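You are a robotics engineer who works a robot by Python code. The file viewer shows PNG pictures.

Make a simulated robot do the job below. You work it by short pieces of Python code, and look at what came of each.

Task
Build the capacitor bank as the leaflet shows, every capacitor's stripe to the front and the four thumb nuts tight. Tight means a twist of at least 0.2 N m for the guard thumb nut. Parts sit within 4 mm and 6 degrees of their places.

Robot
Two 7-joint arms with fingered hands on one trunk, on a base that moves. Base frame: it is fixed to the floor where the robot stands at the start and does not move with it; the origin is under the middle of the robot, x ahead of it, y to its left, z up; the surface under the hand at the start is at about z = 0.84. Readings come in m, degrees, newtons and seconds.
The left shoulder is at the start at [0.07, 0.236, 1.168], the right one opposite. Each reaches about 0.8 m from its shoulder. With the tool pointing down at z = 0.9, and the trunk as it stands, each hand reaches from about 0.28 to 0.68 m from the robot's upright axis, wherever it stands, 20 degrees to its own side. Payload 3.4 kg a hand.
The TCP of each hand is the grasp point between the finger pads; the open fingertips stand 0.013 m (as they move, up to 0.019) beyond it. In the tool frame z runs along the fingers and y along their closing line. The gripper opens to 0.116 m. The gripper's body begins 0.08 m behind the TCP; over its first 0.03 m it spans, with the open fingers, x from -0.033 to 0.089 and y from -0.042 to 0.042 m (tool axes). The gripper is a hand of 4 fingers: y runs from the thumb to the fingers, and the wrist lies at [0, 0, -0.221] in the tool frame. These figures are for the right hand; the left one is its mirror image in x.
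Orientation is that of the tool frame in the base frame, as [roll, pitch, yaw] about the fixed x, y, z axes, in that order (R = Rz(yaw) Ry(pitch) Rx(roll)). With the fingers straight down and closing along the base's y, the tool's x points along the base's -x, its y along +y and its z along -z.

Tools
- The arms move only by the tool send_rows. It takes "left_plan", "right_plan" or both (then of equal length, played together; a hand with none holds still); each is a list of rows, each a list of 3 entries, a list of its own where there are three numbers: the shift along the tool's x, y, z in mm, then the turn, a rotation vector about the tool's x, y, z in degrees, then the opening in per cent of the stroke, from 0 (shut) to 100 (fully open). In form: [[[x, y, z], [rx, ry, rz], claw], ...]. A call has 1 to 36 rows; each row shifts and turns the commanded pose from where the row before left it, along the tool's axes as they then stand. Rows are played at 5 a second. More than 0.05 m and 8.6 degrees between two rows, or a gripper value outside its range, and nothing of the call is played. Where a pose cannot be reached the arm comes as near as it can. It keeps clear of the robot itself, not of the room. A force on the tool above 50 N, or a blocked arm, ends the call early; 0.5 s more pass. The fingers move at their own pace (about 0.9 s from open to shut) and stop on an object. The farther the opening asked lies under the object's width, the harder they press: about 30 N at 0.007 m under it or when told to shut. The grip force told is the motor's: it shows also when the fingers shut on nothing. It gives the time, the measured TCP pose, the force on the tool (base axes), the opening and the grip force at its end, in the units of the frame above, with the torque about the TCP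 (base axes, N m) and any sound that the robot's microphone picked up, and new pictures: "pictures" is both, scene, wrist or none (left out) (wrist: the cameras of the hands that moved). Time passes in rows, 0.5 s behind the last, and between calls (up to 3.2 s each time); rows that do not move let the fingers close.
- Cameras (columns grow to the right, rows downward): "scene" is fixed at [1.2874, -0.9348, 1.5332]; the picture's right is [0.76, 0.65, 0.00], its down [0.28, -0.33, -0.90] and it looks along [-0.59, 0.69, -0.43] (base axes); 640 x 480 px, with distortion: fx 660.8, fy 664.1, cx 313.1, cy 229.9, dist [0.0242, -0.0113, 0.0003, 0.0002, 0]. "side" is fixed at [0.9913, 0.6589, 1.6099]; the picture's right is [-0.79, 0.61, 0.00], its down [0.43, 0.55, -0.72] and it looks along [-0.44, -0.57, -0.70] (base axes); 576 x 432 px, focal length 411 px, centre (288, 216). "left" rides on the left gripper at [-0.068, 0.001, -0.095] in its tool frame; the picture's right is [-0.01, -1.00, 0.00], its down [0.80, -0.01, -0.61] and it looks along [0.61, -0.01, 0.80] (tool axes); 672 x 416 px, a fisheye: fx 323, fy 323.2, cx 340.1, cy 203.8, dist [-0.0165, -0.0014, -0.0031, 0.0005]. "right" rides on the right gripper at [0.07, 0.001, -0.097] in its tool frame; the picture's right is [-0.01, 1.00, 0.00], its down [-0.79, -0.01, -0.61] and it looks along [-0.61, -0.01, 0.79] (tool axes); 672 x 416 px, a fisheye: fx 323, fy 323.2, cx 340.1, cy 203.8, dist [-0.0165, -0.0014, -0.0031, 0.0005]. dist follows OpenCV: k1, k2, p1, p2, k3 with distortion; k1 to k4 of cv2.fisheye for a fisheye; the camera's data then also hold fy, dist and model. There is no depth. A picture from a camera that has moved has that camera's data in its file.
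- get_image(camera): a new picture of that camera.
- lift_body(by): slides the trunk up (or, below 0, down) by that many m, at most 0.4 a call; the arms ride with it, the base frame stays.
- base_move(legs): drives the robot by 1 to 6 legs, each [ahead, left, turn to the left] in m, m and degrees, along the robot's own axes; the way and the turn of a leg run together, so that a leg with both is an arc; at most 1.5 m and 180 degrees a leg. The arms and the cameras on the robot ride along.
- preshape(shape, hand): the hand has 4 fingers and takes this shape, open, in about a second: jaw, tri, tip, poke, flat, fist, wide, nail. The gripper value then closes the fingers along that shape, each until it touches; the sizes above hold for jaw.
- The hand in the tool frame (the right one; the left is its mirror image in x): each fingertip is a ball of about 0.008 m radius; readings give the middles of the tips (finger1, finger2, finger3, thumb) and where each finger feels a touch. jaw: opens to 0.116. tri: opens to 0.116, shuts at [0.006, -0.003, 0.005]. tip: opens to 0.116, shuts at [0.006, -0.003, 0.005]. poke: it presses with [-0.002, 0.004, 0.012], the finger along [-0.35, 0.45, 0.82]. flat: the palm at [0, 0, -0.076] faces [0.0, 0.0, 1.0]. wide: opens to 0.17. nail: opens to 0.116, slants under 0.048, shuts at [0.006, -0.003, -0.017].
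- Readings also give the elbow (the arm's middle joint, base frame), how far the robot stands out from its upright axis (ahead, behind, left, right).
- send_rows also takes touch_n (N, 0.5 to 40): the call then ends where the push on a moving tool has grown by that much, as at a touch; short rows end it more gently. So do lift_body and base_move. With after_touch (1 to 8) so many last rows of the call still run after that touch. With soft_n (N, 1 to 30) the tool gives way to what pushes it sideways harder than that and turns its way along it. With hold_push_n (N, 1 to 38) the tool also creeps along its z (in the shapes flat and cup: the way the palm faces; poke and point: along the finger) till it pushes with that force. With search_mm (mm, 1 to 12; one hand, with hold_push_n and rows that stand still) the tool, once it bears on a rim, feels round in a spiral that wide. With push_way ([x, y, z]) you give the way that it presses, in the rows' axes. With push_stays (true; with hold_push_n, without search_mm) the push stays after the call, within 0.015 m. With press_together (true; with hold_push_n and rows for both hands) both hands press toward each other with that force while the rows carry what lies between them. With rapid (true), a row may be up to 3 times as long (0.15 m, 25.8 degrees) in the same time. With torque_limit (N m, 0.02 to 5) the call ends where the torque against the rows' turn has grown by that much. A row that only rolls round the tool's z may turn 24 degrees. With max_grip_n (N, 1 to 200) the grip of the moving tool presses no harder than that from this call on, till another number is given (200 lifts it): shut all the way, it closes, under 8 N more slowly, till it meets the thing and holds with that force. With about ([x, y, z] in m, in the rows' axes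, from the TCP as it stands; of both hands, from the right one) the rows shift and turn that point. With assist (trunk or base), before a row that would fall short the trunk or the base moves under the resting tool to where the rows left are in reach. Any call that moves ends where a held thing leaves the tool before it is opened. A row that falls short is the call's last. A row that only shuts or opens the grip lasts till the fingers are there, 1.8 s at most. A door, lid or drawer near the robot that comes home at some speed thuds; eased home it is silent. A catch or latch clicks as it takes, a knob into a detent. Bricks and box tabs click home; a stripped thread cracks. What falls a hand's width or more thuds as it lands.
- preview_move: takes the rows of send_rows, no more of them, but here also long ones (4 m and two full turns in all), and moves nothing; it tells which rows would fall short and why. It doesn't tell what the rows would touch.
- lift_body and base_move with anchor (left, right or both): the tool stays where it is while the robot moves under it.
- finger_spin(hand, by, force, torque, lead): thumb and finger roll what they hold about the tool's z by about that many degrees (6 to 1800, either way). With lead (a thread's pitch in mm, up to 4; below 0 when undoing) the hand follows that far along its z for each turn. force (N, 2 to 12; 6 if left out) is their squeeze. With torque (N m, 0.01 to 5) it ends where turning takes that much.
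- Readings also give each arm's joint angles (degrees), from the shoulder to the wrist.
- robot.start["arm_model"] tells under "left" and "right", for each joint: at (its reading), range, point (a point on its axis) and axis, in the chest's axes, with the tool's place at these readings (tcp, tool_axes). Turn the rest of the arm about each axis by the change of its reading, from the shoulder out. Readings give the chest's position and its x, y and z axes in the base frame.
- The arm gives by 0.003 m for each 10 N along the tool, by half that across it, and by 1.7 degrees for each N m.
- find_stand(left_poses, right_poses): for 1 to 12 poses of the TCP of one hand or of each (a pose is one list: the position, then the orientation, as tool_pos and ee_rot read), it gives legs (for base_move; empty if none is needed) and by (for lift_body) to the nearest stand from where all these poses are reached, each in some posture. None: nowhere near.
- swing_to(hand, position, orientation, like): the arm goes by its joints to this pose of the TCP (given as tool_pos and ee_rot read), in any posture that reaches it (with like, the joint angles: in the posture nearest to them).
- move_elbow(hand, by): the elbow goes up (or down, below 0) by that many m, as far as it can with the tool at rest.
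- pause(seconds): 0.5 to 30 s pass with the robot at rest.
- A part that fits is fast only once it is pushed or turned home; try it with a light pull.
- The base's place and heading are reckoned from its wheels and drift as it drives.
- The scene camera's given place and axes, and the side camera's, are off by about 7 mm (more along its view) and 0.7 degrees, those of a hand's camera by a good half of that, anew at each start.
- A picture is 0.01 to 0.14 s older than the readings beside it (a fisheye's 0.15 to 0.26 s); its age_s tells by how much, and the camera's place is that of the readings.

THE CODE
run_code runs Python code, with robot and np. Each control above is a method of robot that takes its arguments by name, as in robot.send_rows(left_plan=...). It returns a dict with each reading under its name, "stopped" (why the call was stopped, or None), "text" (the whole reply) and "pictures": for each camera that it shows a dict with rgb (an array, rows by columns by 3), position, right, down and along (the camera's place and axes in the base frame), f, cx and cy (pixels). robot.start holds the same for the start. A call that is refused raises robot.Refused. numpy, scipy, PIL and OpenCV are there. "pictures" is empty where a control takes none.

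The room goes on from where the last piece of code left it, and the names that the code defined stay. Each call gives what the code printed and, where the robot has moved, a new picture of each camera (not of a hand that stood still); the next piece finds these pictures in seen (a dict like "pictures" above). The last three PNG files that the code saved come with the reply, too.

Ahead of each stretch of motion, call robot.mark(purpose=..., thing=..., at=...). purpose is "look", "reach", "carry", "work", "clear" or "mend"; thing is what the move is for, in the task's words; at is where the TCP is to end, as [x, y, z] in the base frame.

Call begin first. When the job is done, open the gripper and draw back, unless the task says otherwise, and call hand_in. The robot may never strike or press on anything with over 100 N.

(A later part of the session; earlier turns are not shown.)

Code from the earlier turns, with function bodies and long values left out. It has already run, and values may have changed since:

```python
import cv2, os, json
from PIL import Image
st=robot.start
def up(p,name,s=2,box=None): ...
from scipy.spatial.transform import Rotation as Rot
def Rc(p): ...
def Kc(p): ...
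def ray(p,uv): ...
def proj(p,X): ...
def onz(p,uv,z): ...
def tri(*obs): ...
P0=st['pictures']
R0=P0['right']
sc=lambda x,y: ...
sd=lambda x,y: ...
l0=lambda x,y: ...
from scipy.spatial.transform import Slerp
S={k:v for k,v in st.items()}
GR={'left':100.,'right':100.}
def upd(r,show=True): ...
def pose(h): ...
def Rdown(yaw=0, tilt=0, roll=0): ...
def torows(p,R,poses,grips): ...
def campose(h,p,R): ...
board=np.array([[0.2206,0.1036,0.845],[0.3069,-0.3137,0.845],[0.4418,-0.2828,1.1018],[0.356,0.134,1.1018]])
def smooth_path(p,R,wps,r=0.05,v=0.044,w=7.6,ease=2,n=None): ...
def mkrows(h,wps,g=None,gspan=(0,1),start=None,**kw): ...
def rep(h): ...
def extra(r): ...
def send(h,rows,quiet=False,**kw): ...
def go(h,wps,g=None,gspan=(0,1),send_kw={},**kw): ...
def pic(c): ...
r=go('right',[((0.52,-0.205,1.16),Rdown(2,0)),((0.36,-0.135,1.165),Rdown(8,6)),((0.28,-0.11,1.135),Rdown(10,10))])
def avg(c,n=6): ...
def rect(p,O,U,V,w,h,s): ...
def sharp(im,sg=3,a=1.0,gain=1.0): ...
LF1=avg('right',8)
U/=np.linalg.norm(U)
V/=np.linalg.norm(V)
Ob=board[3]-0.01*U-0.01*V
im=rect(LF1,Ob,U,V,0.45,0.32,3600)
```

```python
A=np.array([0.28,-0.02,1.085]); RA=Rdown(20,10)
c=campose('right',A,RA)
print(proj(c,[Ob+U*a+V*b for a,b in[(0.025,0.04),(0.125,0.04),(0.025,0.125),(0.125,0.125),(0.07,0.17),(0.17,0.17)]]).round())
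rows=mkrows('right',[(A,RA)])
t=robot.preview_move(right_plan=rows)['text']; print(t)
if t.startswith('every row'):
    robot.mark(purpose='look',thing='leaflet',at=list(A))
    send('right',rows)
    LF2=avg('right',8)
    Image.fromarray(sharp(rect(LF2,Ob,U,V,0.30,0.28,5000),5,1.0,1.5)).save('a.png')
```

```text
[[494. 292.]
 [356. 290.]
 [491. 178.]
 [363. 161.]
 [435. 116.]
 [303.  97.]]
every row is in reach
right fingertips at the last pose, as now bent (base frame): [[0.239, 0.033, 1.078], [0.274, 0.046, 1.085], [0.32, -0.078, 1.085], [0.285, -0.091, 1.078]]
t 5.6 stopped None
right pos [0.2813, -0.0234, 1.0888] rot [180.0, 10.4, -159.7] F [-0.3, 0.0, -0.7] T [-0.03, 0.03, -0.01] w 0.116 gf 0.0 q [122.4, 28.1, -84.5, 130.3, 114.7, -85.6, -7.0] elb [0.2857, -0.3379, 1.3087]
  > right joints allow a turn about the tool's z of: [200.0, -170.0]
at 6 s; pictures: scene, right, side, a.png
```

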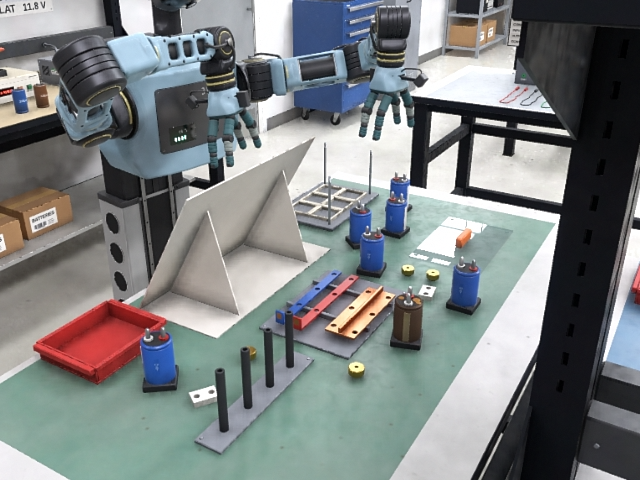

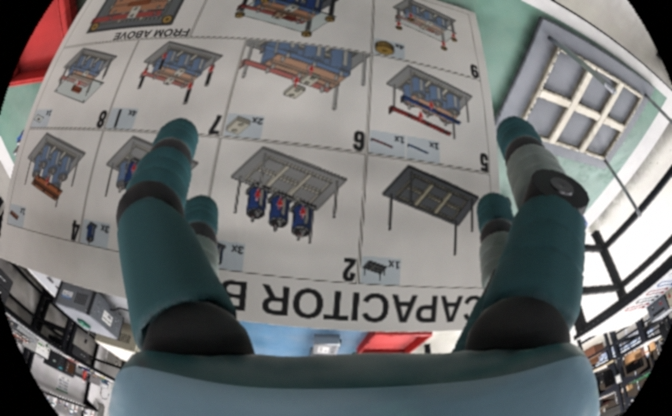

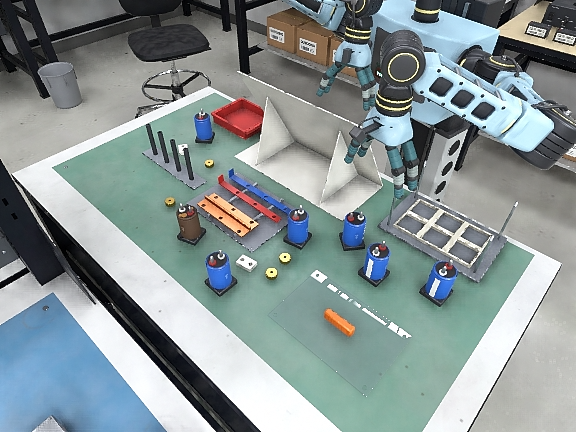

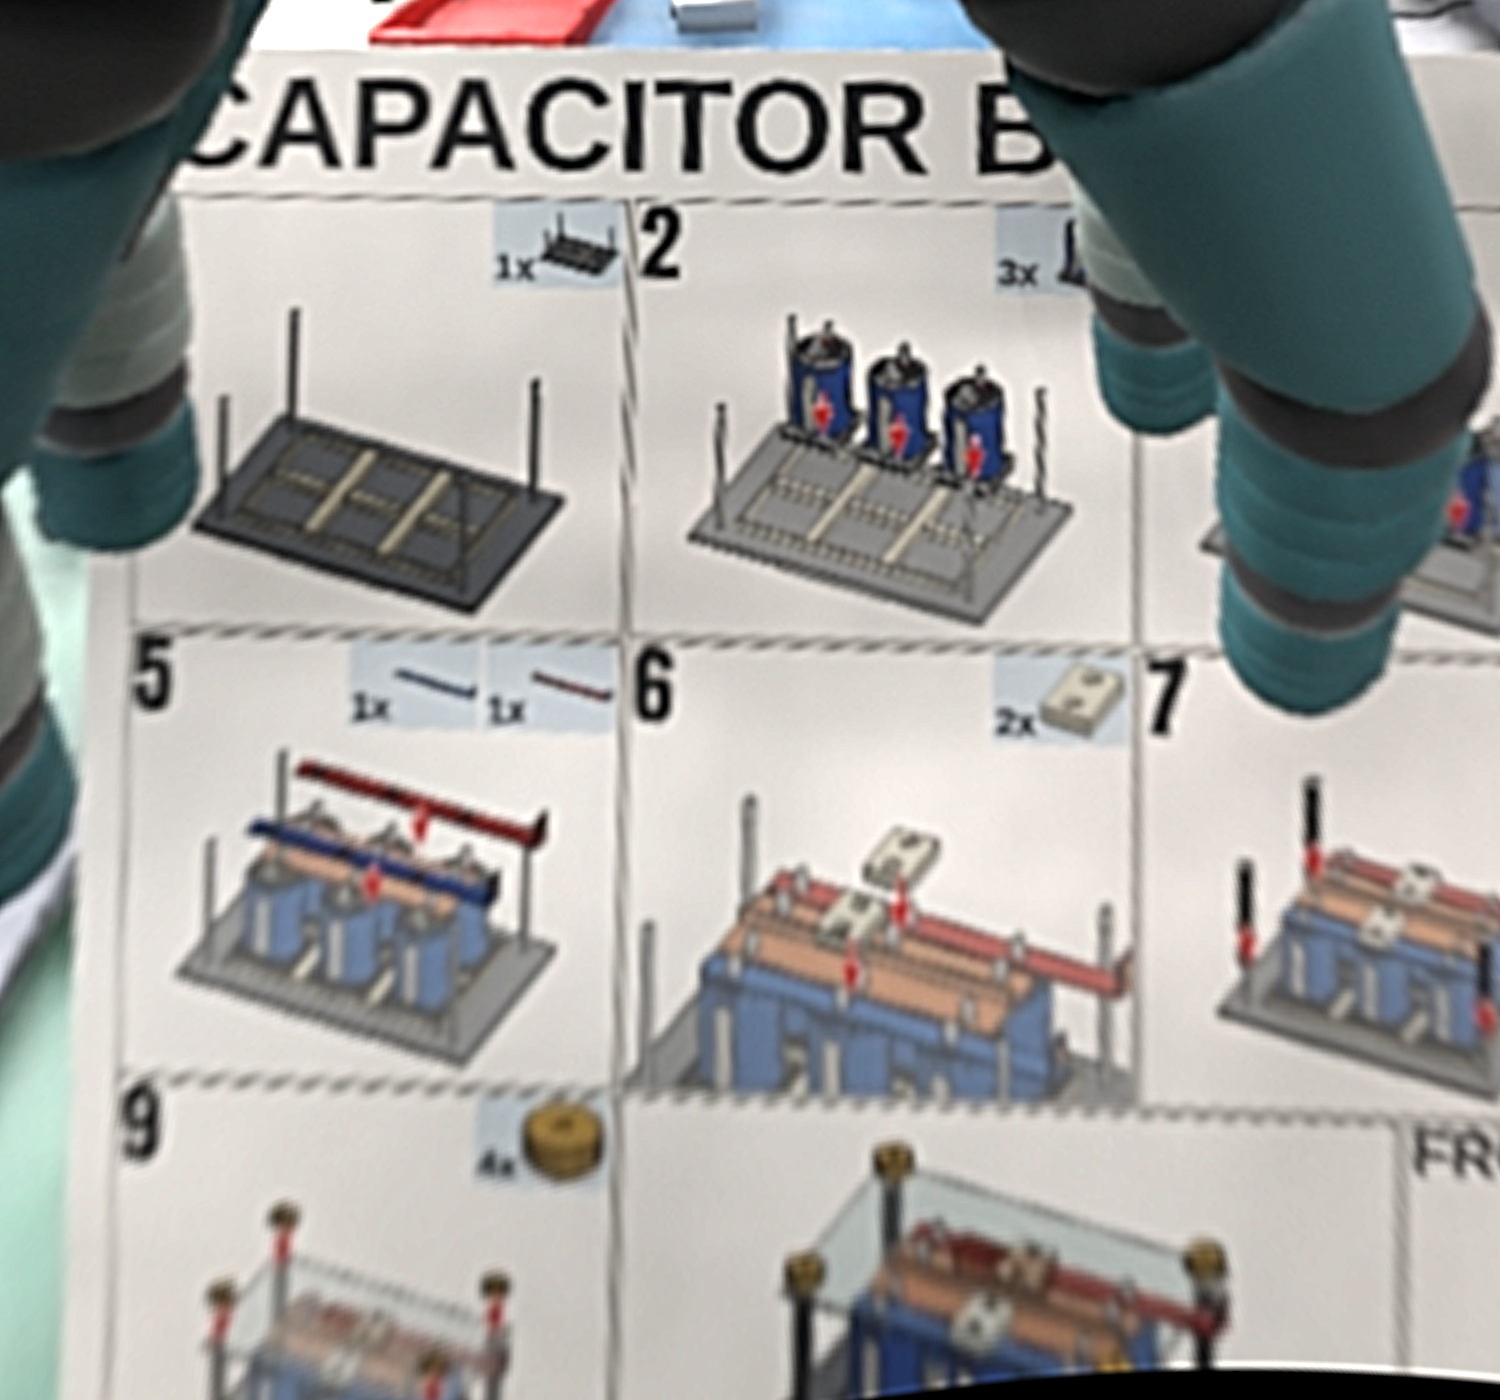

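```python
Image.fromarray(sharp(rect(LF2,Ob+U*0.30,U,V,0.15,0.32,4000),5,1.0,1.5)).save('a.png')
Image.fromarray(sharp(rect(LF1,Ob+U*0.27+V*0.21,U,V,0.18,0.115,7500),9,1.0,1.6)).save('b.png')
up(LF2,'c.png',6,(490,0,672,220))
```

```text
at 6 s; pictures: a.png, b.png, c.png
```

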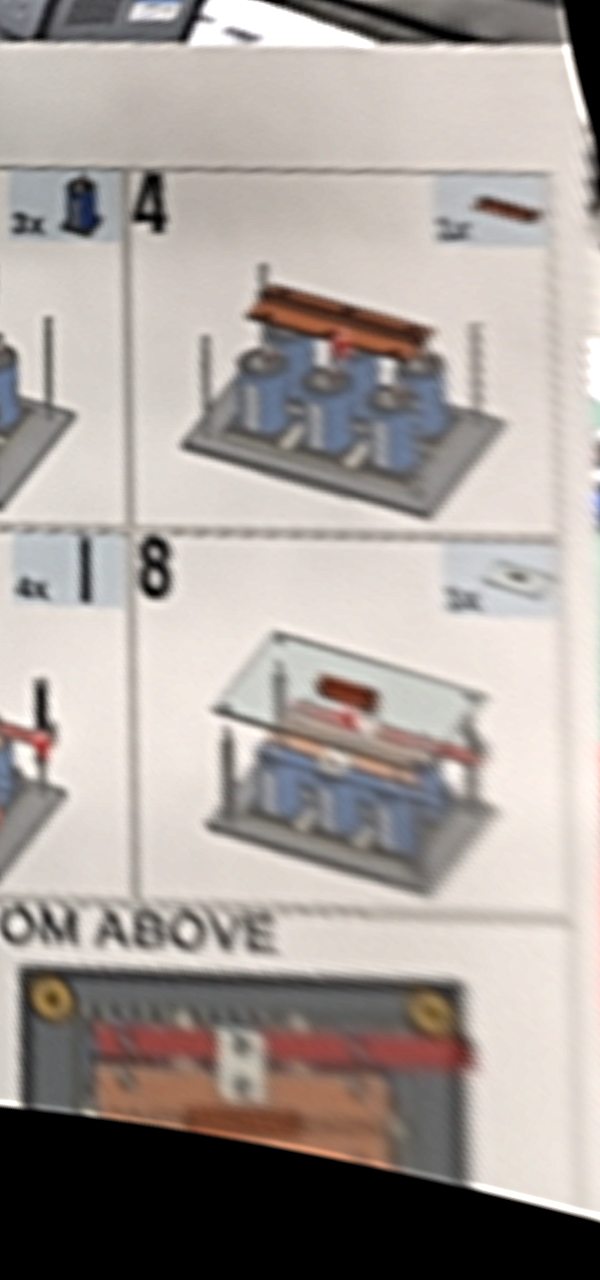

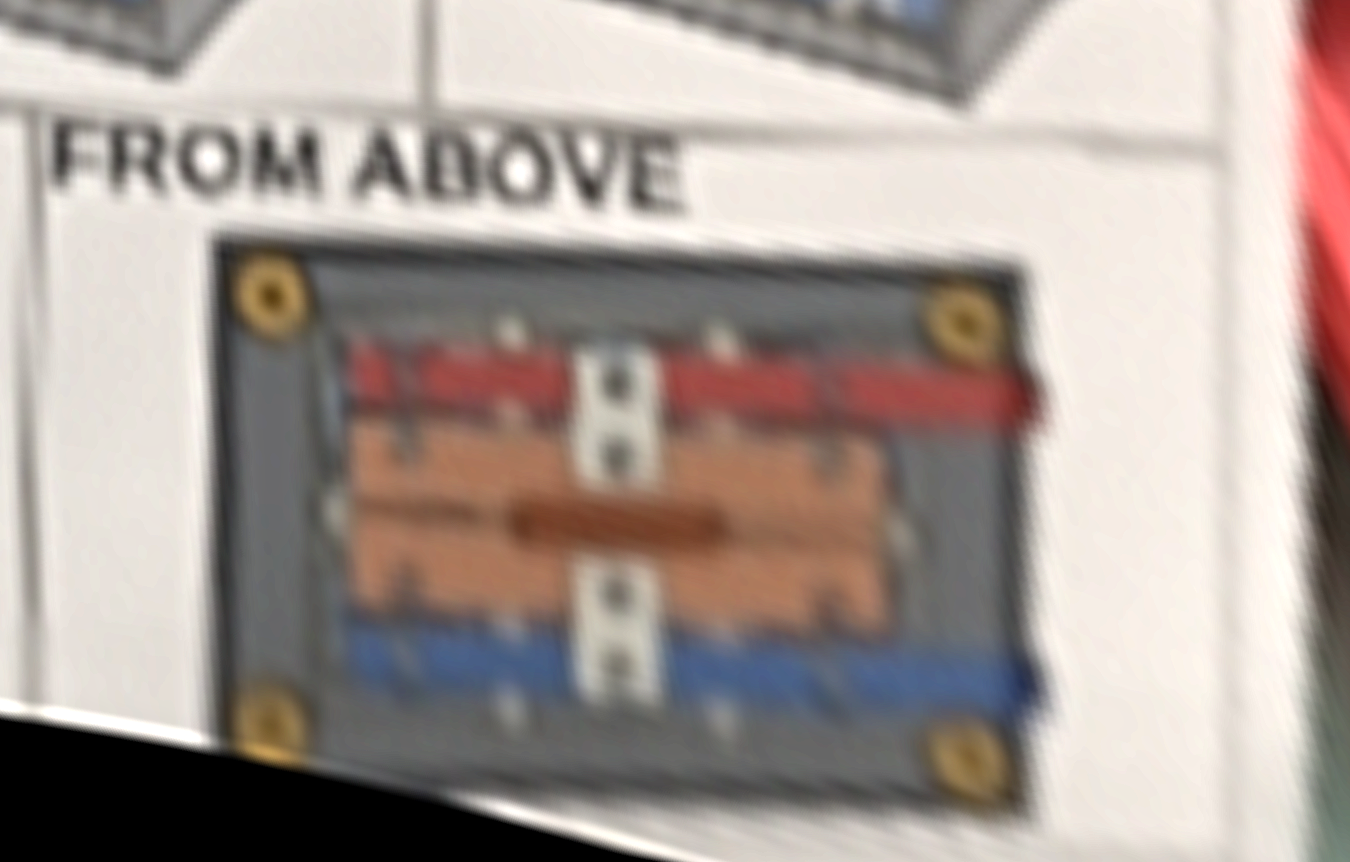

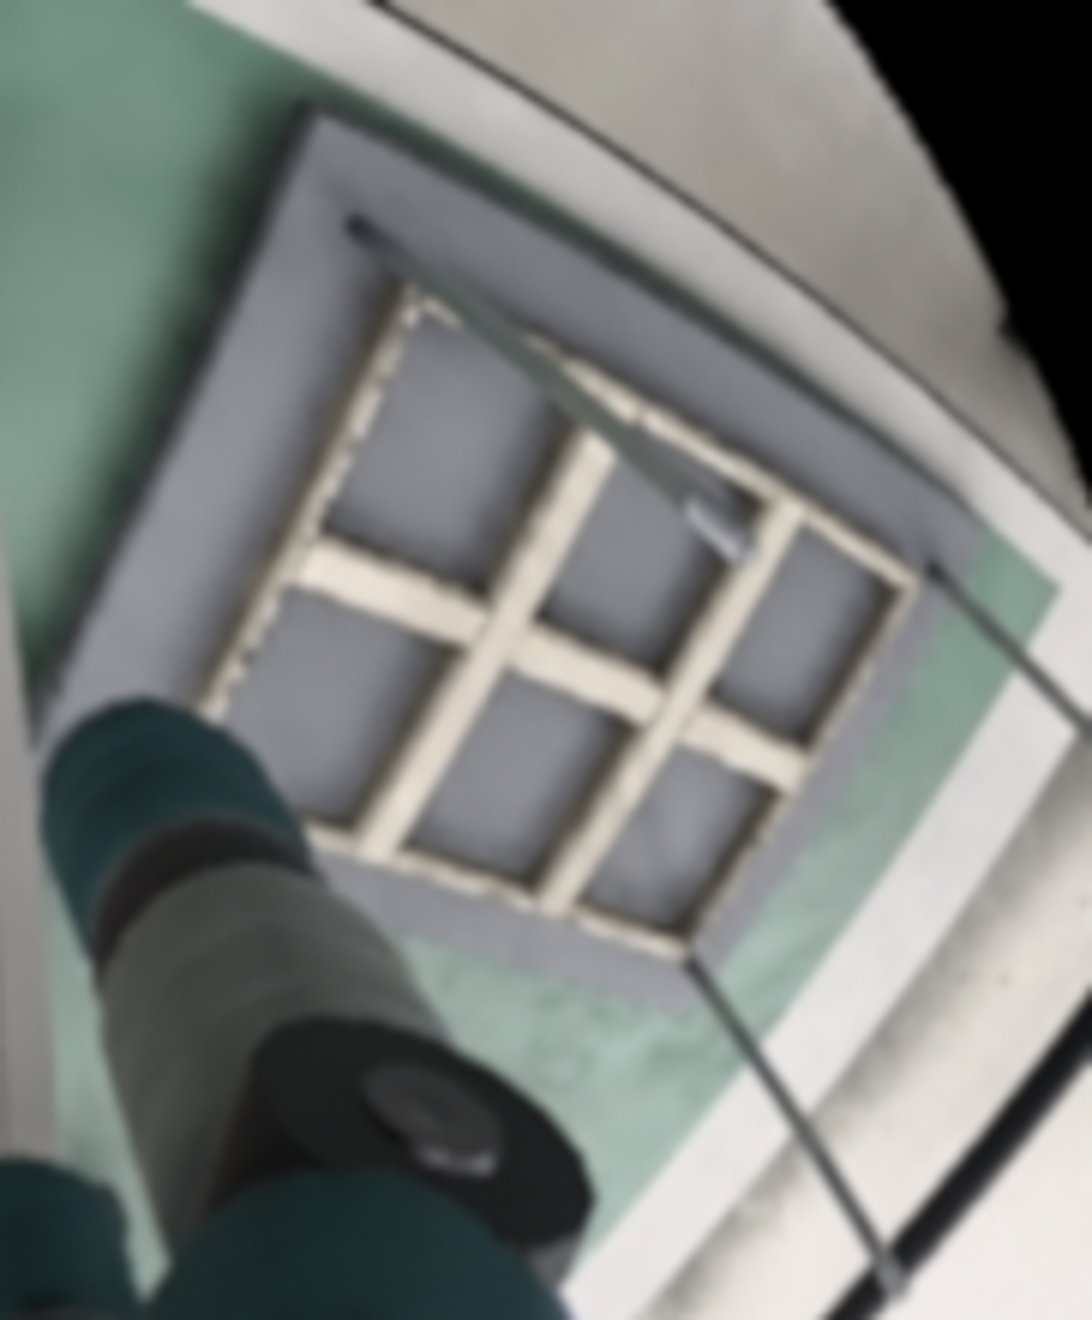

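```python
r=robot.get_image(camera='right'); print(r['text']); print(r.keys())
print(LF2['position'],r['pictures']['right']['position'])
SCa=avg('scene',10); SDa=avg('side',10); La=avg('left',10)
def grid(p,name,box,s=5,step=10,gain=1.0,marks=None,sh=0):
    im=p['rgb'][box[1]:box[3],box[0]:box[2]]
    im=cv2.resize(im,None,fx=s,fy=s,interpolation=cv2.INTER_CUBIC)
    im=sharp(im,s*1.2,sh,gain).copy()
    for x in range(-(-box[0]//step)*step,box[2],step):
        X=int((x-box[0]+0.5)*s); cv2.line(im,(X,0),(X,6),(255,255,0),1)
        if x%(2*step)==0: cv2.putText(im,str(x),(X-12,18),0,0.42,(255,255,0),1)
    for y in range(-(-box[1]//step)*step,box[3],step):
        Y=int((y-box[1]+0.5)*s); cv2.line(im,(0,Y),(6,Y),(255,255,0),1)
        if y%(2*step)==0: cv2.putText(im,str(y),(8,Y+4),0,0.42,(255,255,0),1)
    if marks is not None:
        for u,v in marks:
            cv2.drawMarker(im,(int(round((u-box[0]+0.5)*s-0.5)),int(round((v-box[1]+0.5)*s-0.5))),(255,0,255),cv2.MARKER_CROSS,7,1)
    Image.fromarray(im).save(name)
    return lambda X,Y:((X+0.5)/s-0.5+box[0],(Y+0.5)/s-0.5+box[1])
g1=grid(SCa,'a.png',(280,130,520,330),6)
g2=grid(SDa,'b.png',(320,180,530,320),7)
g3=grid(La,'c.png',(160,10,440,325),4)
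```

```text
taken
dict_keys(['stopped', 'text', 'taken', 'pictures'])
[ 0.1991 -0.0542  1.1722] [ 0.1991 -0.0542  1.1722]
at 6 s; pictures: a.png, b.png, c.png
```

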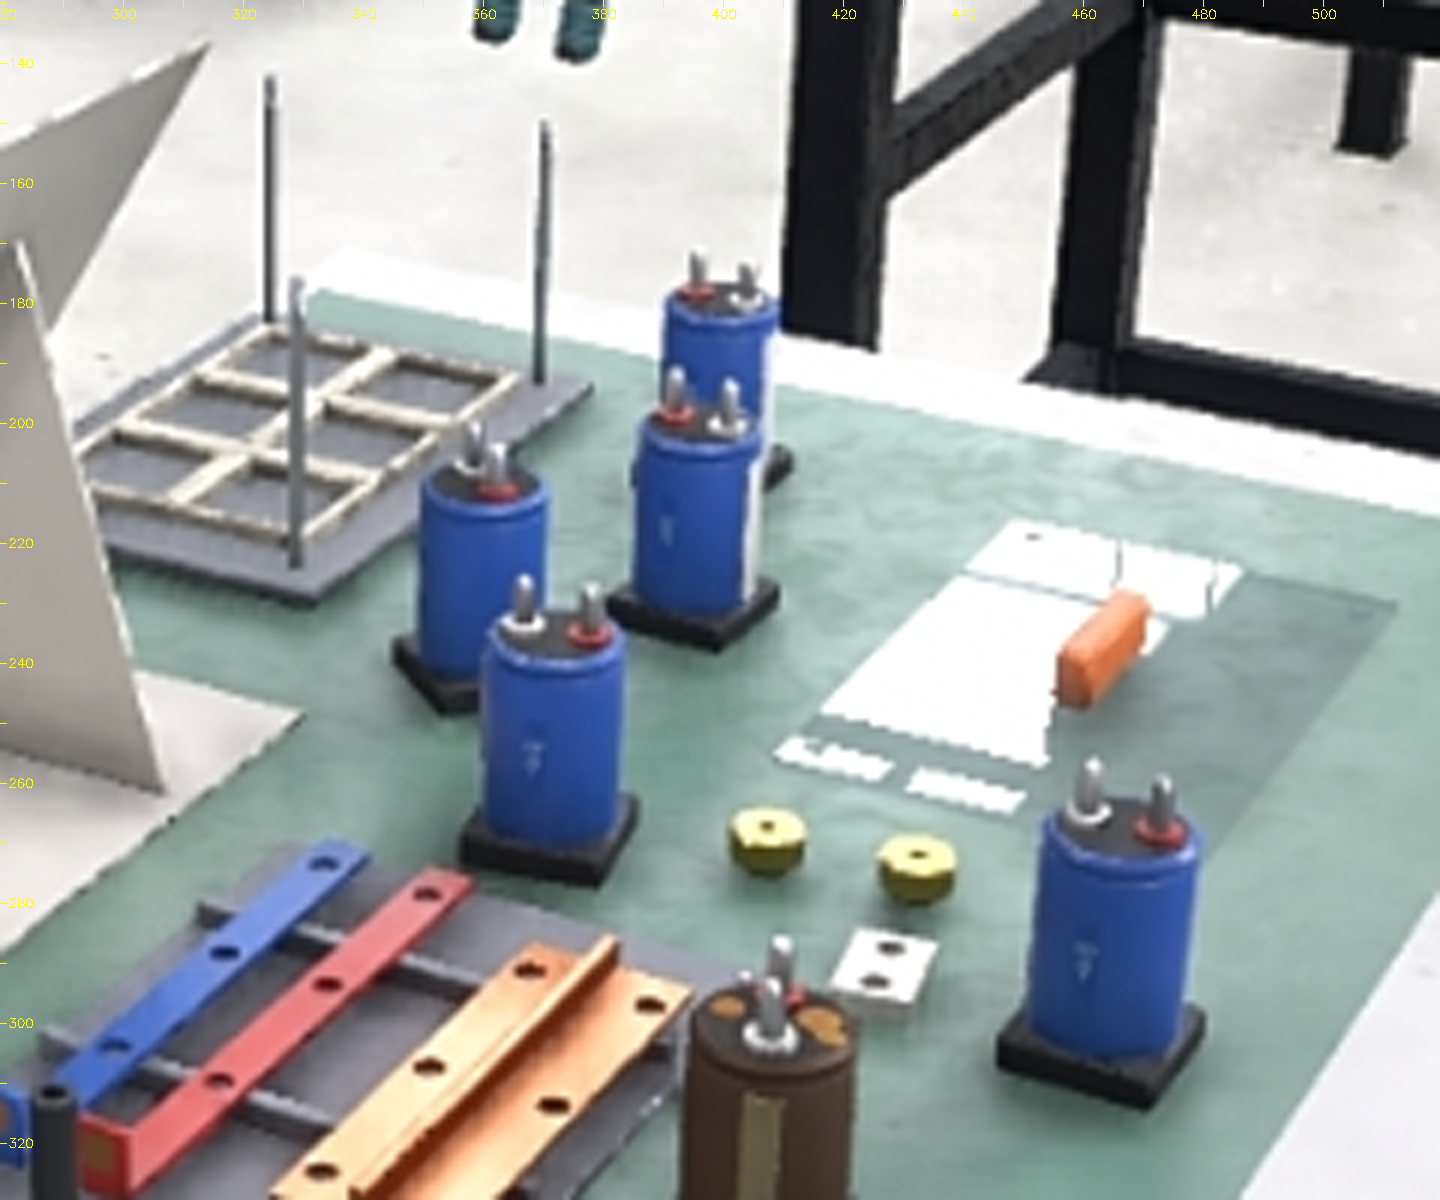

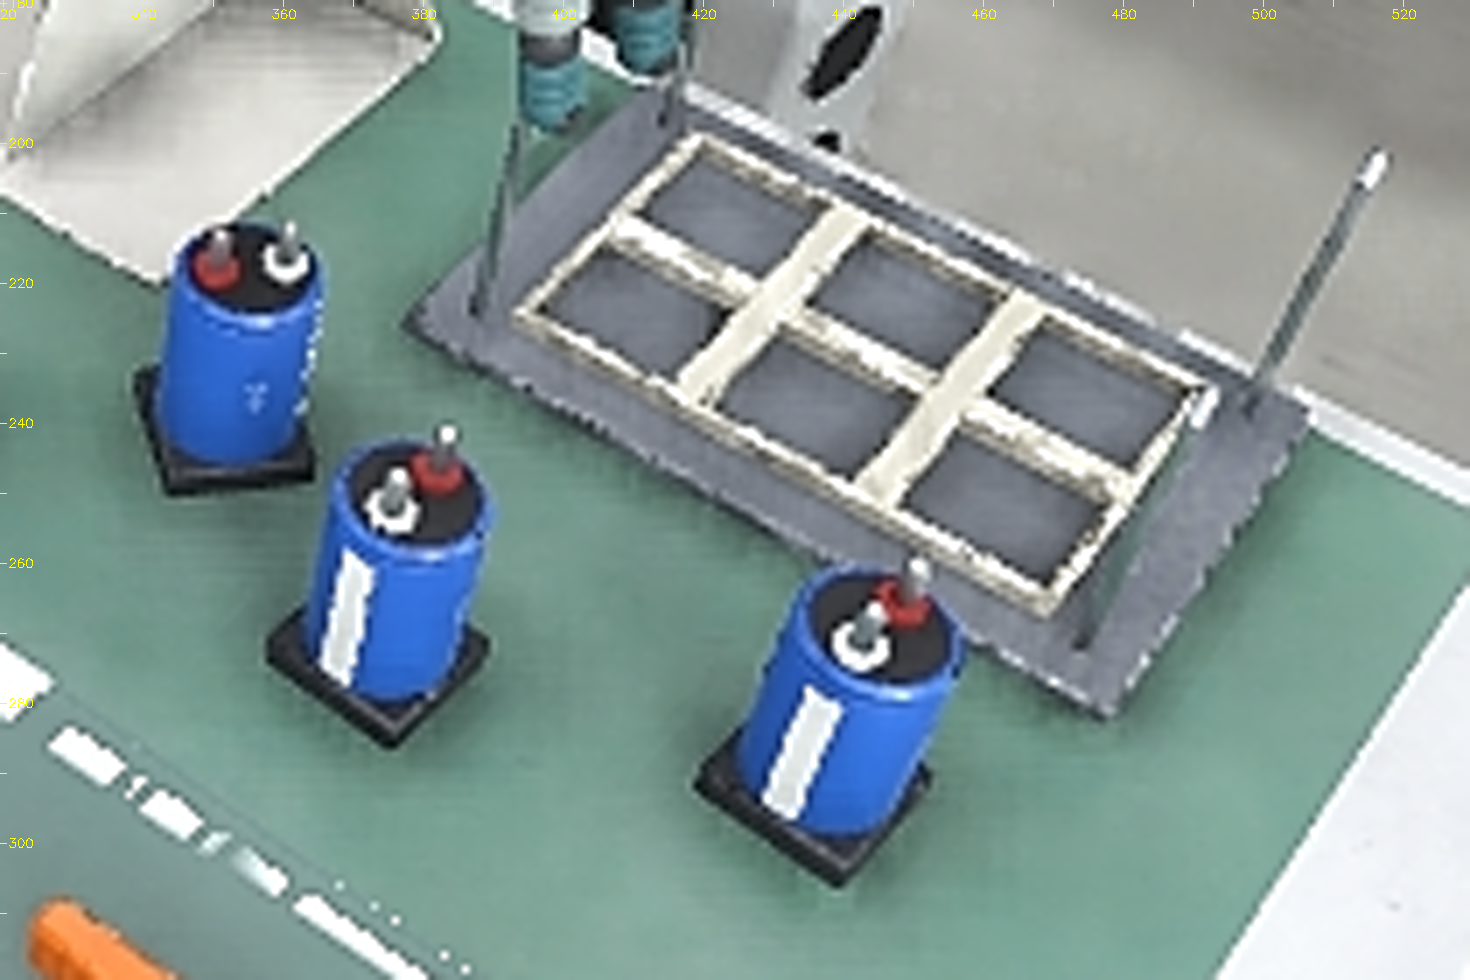

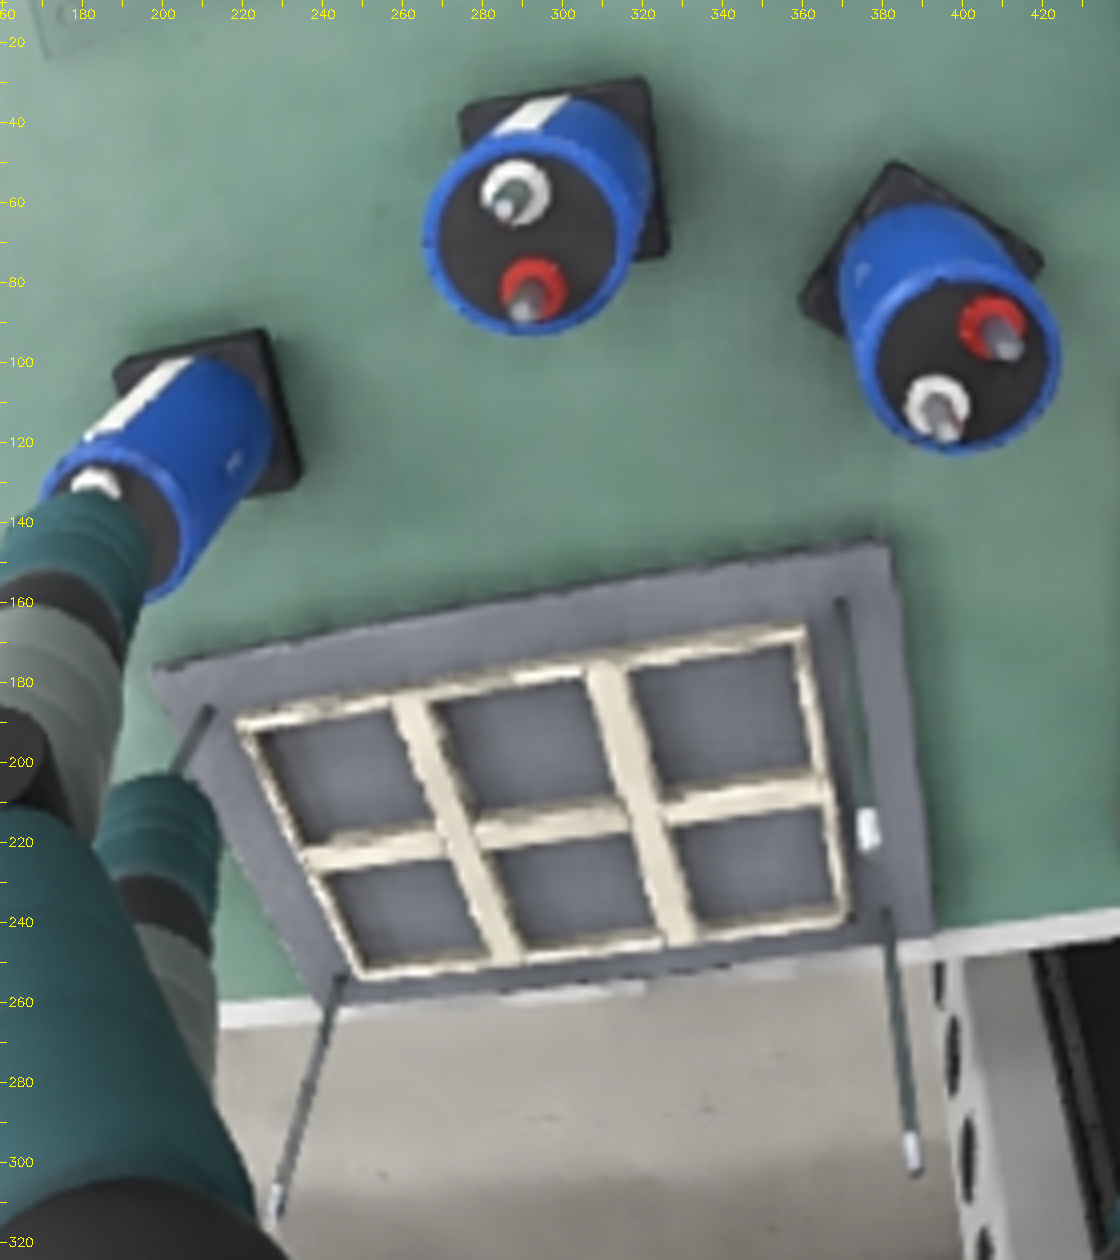

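```python
g4=grid(SCa,'a.png',(130,260,440,460),5)
g5=grid(SDa,'b.png',(135,100,325,305),7)
g6=grid(R0,'c.png',(340,10,672,280),4.5)
```

```text
at 6 s; pictures: a.png, b.png, c.png
```

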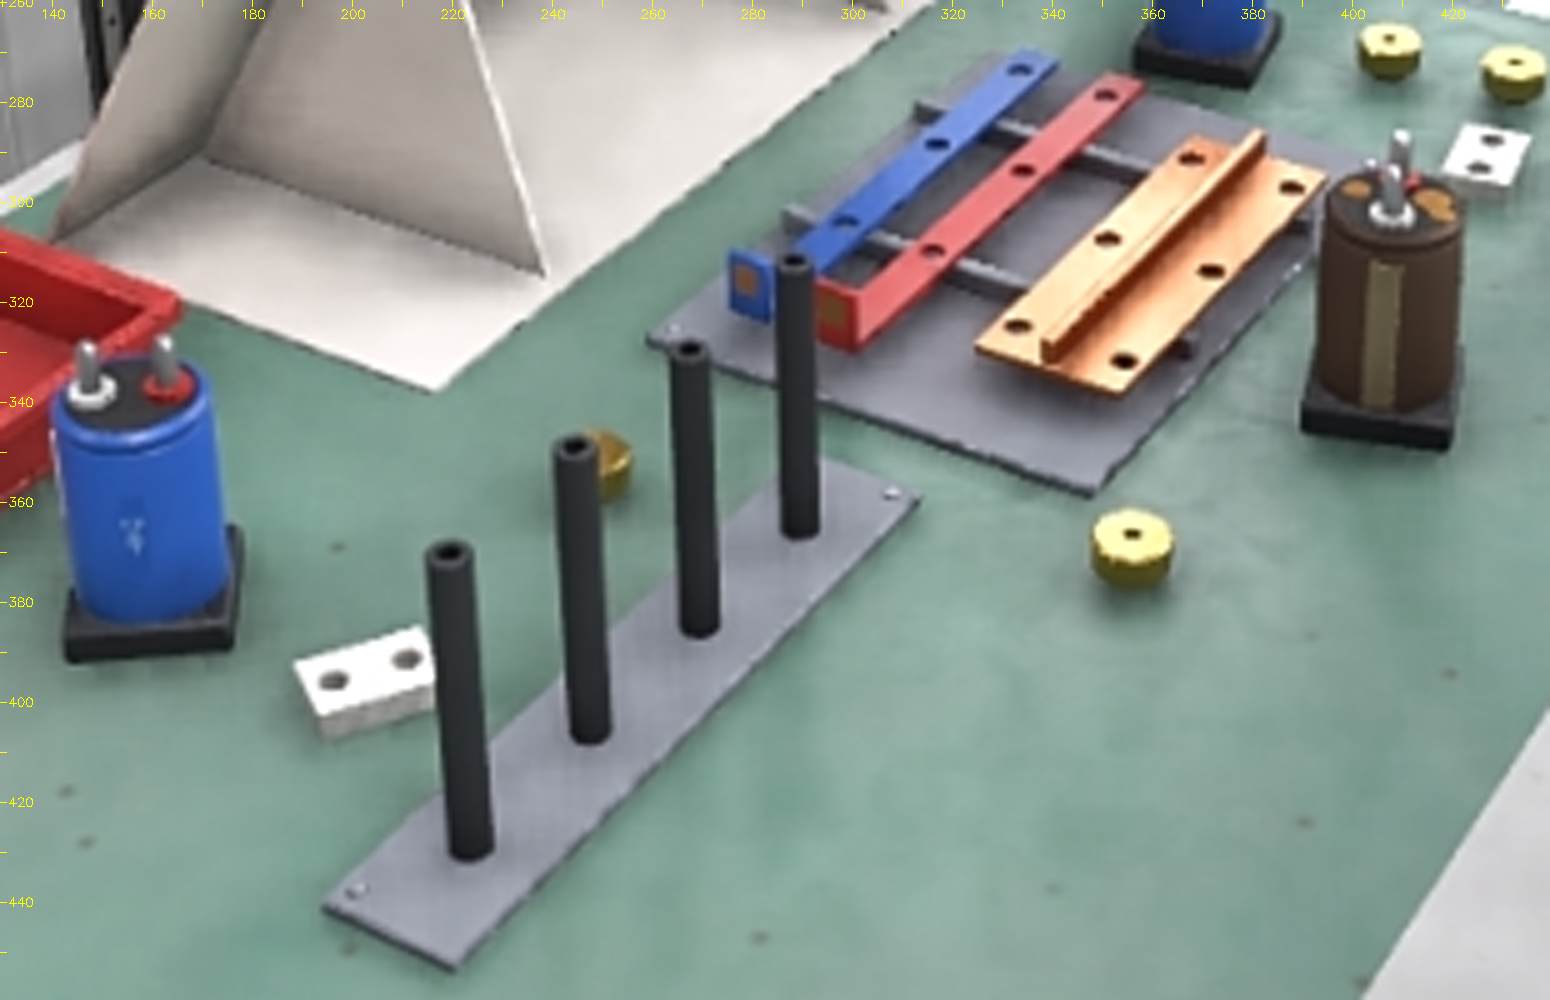

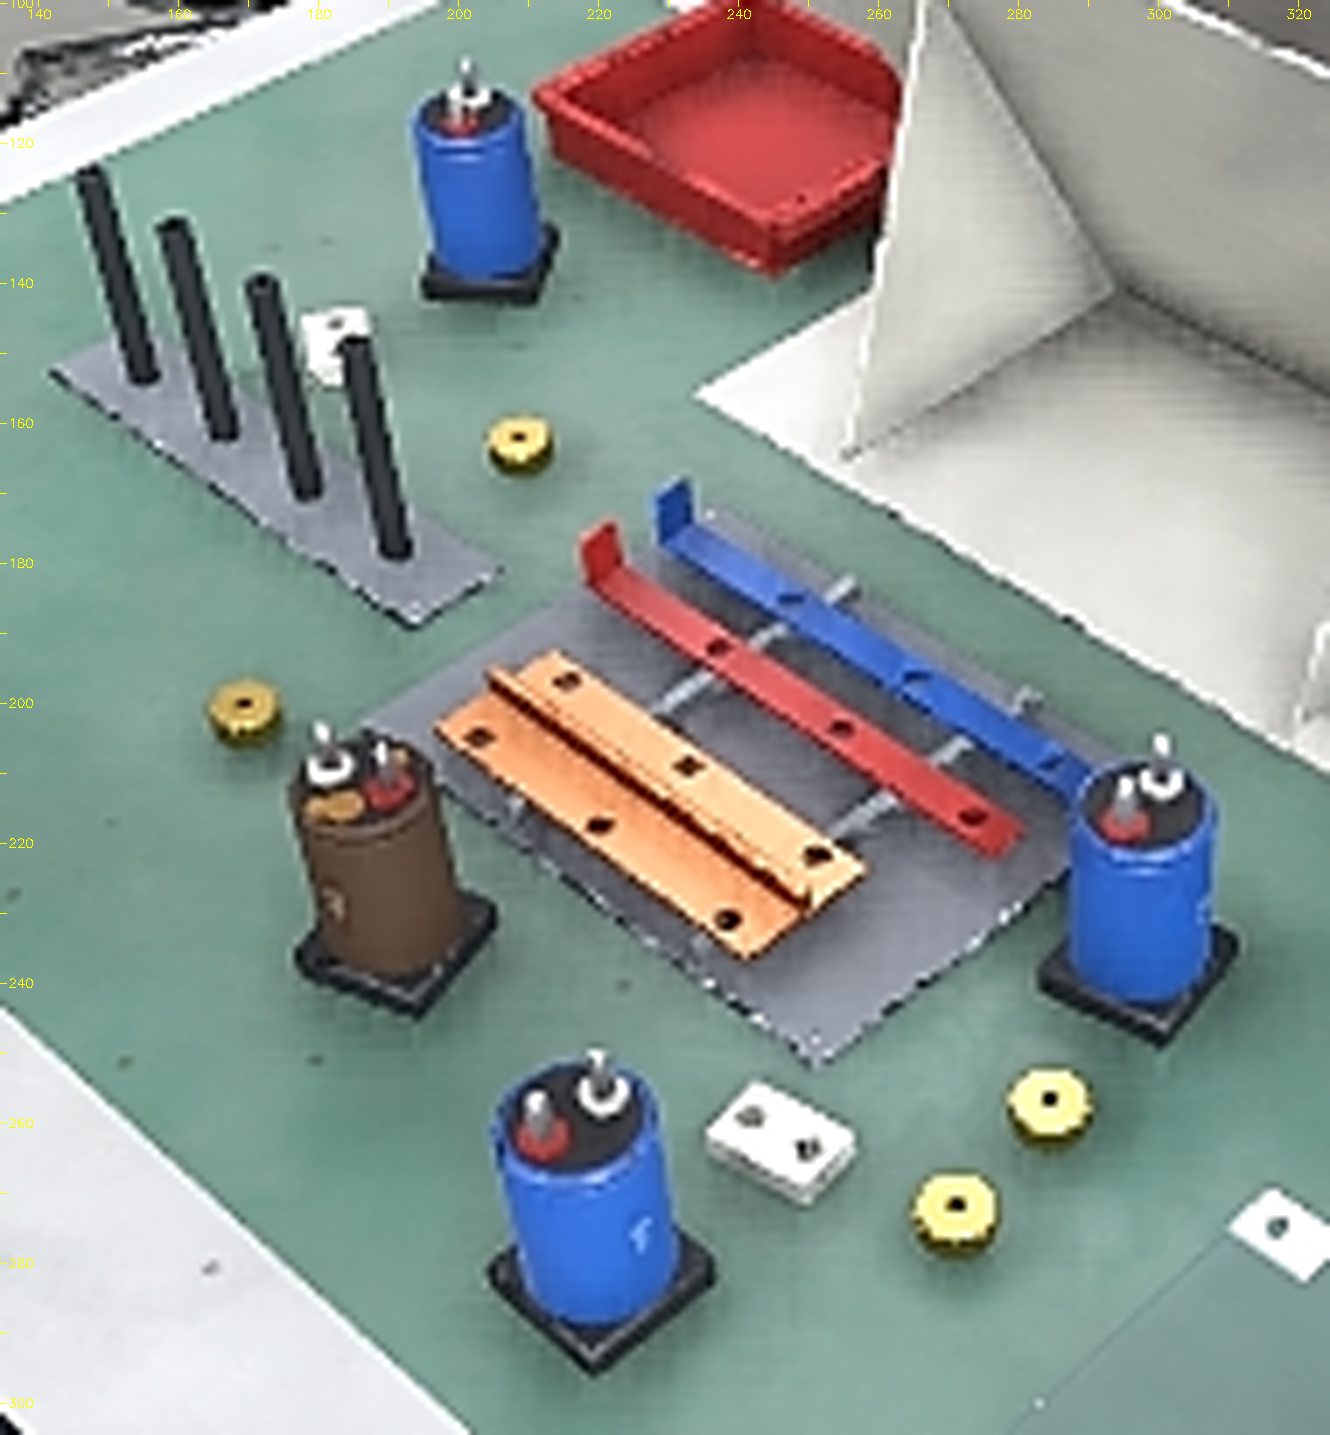

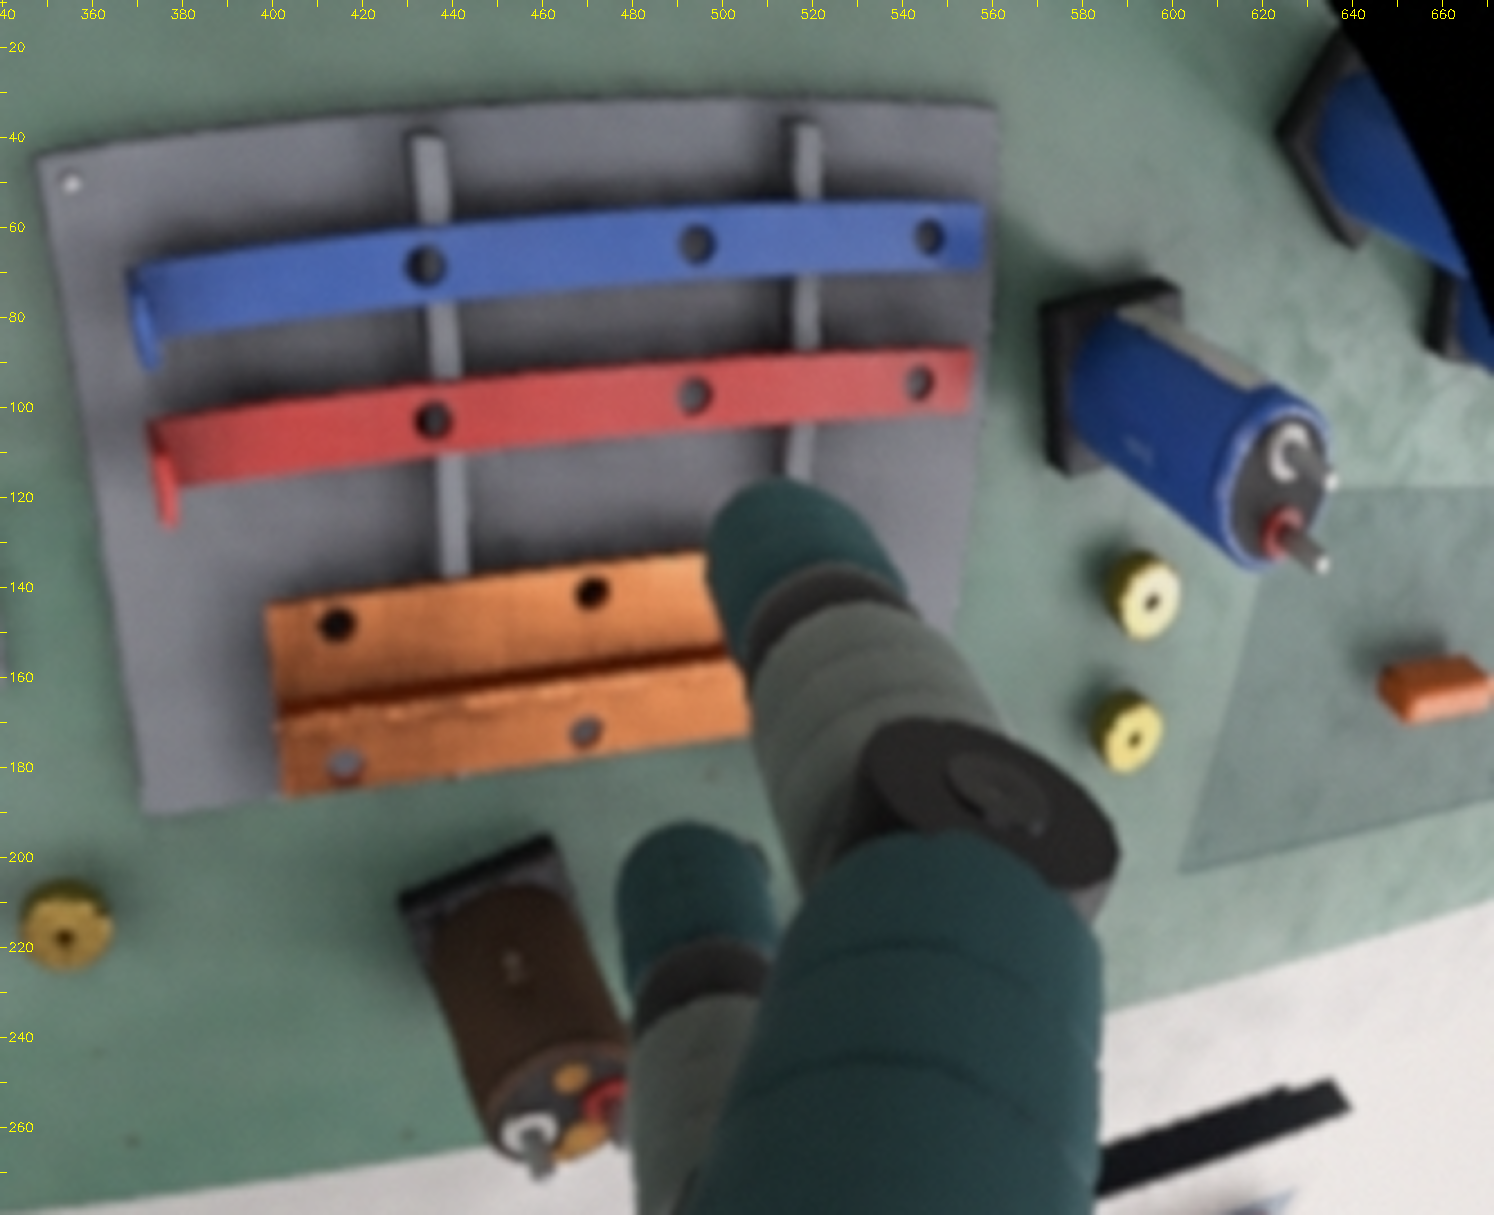

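```python
g7=grid(R0,'a.png',(80,10,380,240),5)
g8=grid(La,'b.png',(430,0,672,100),6)
g9=grid(SDa,'c.png',(250,240,430,410),7,sh=1.5)
```

```text
at 6 s; pictures: a.png, b.png, c.png
```

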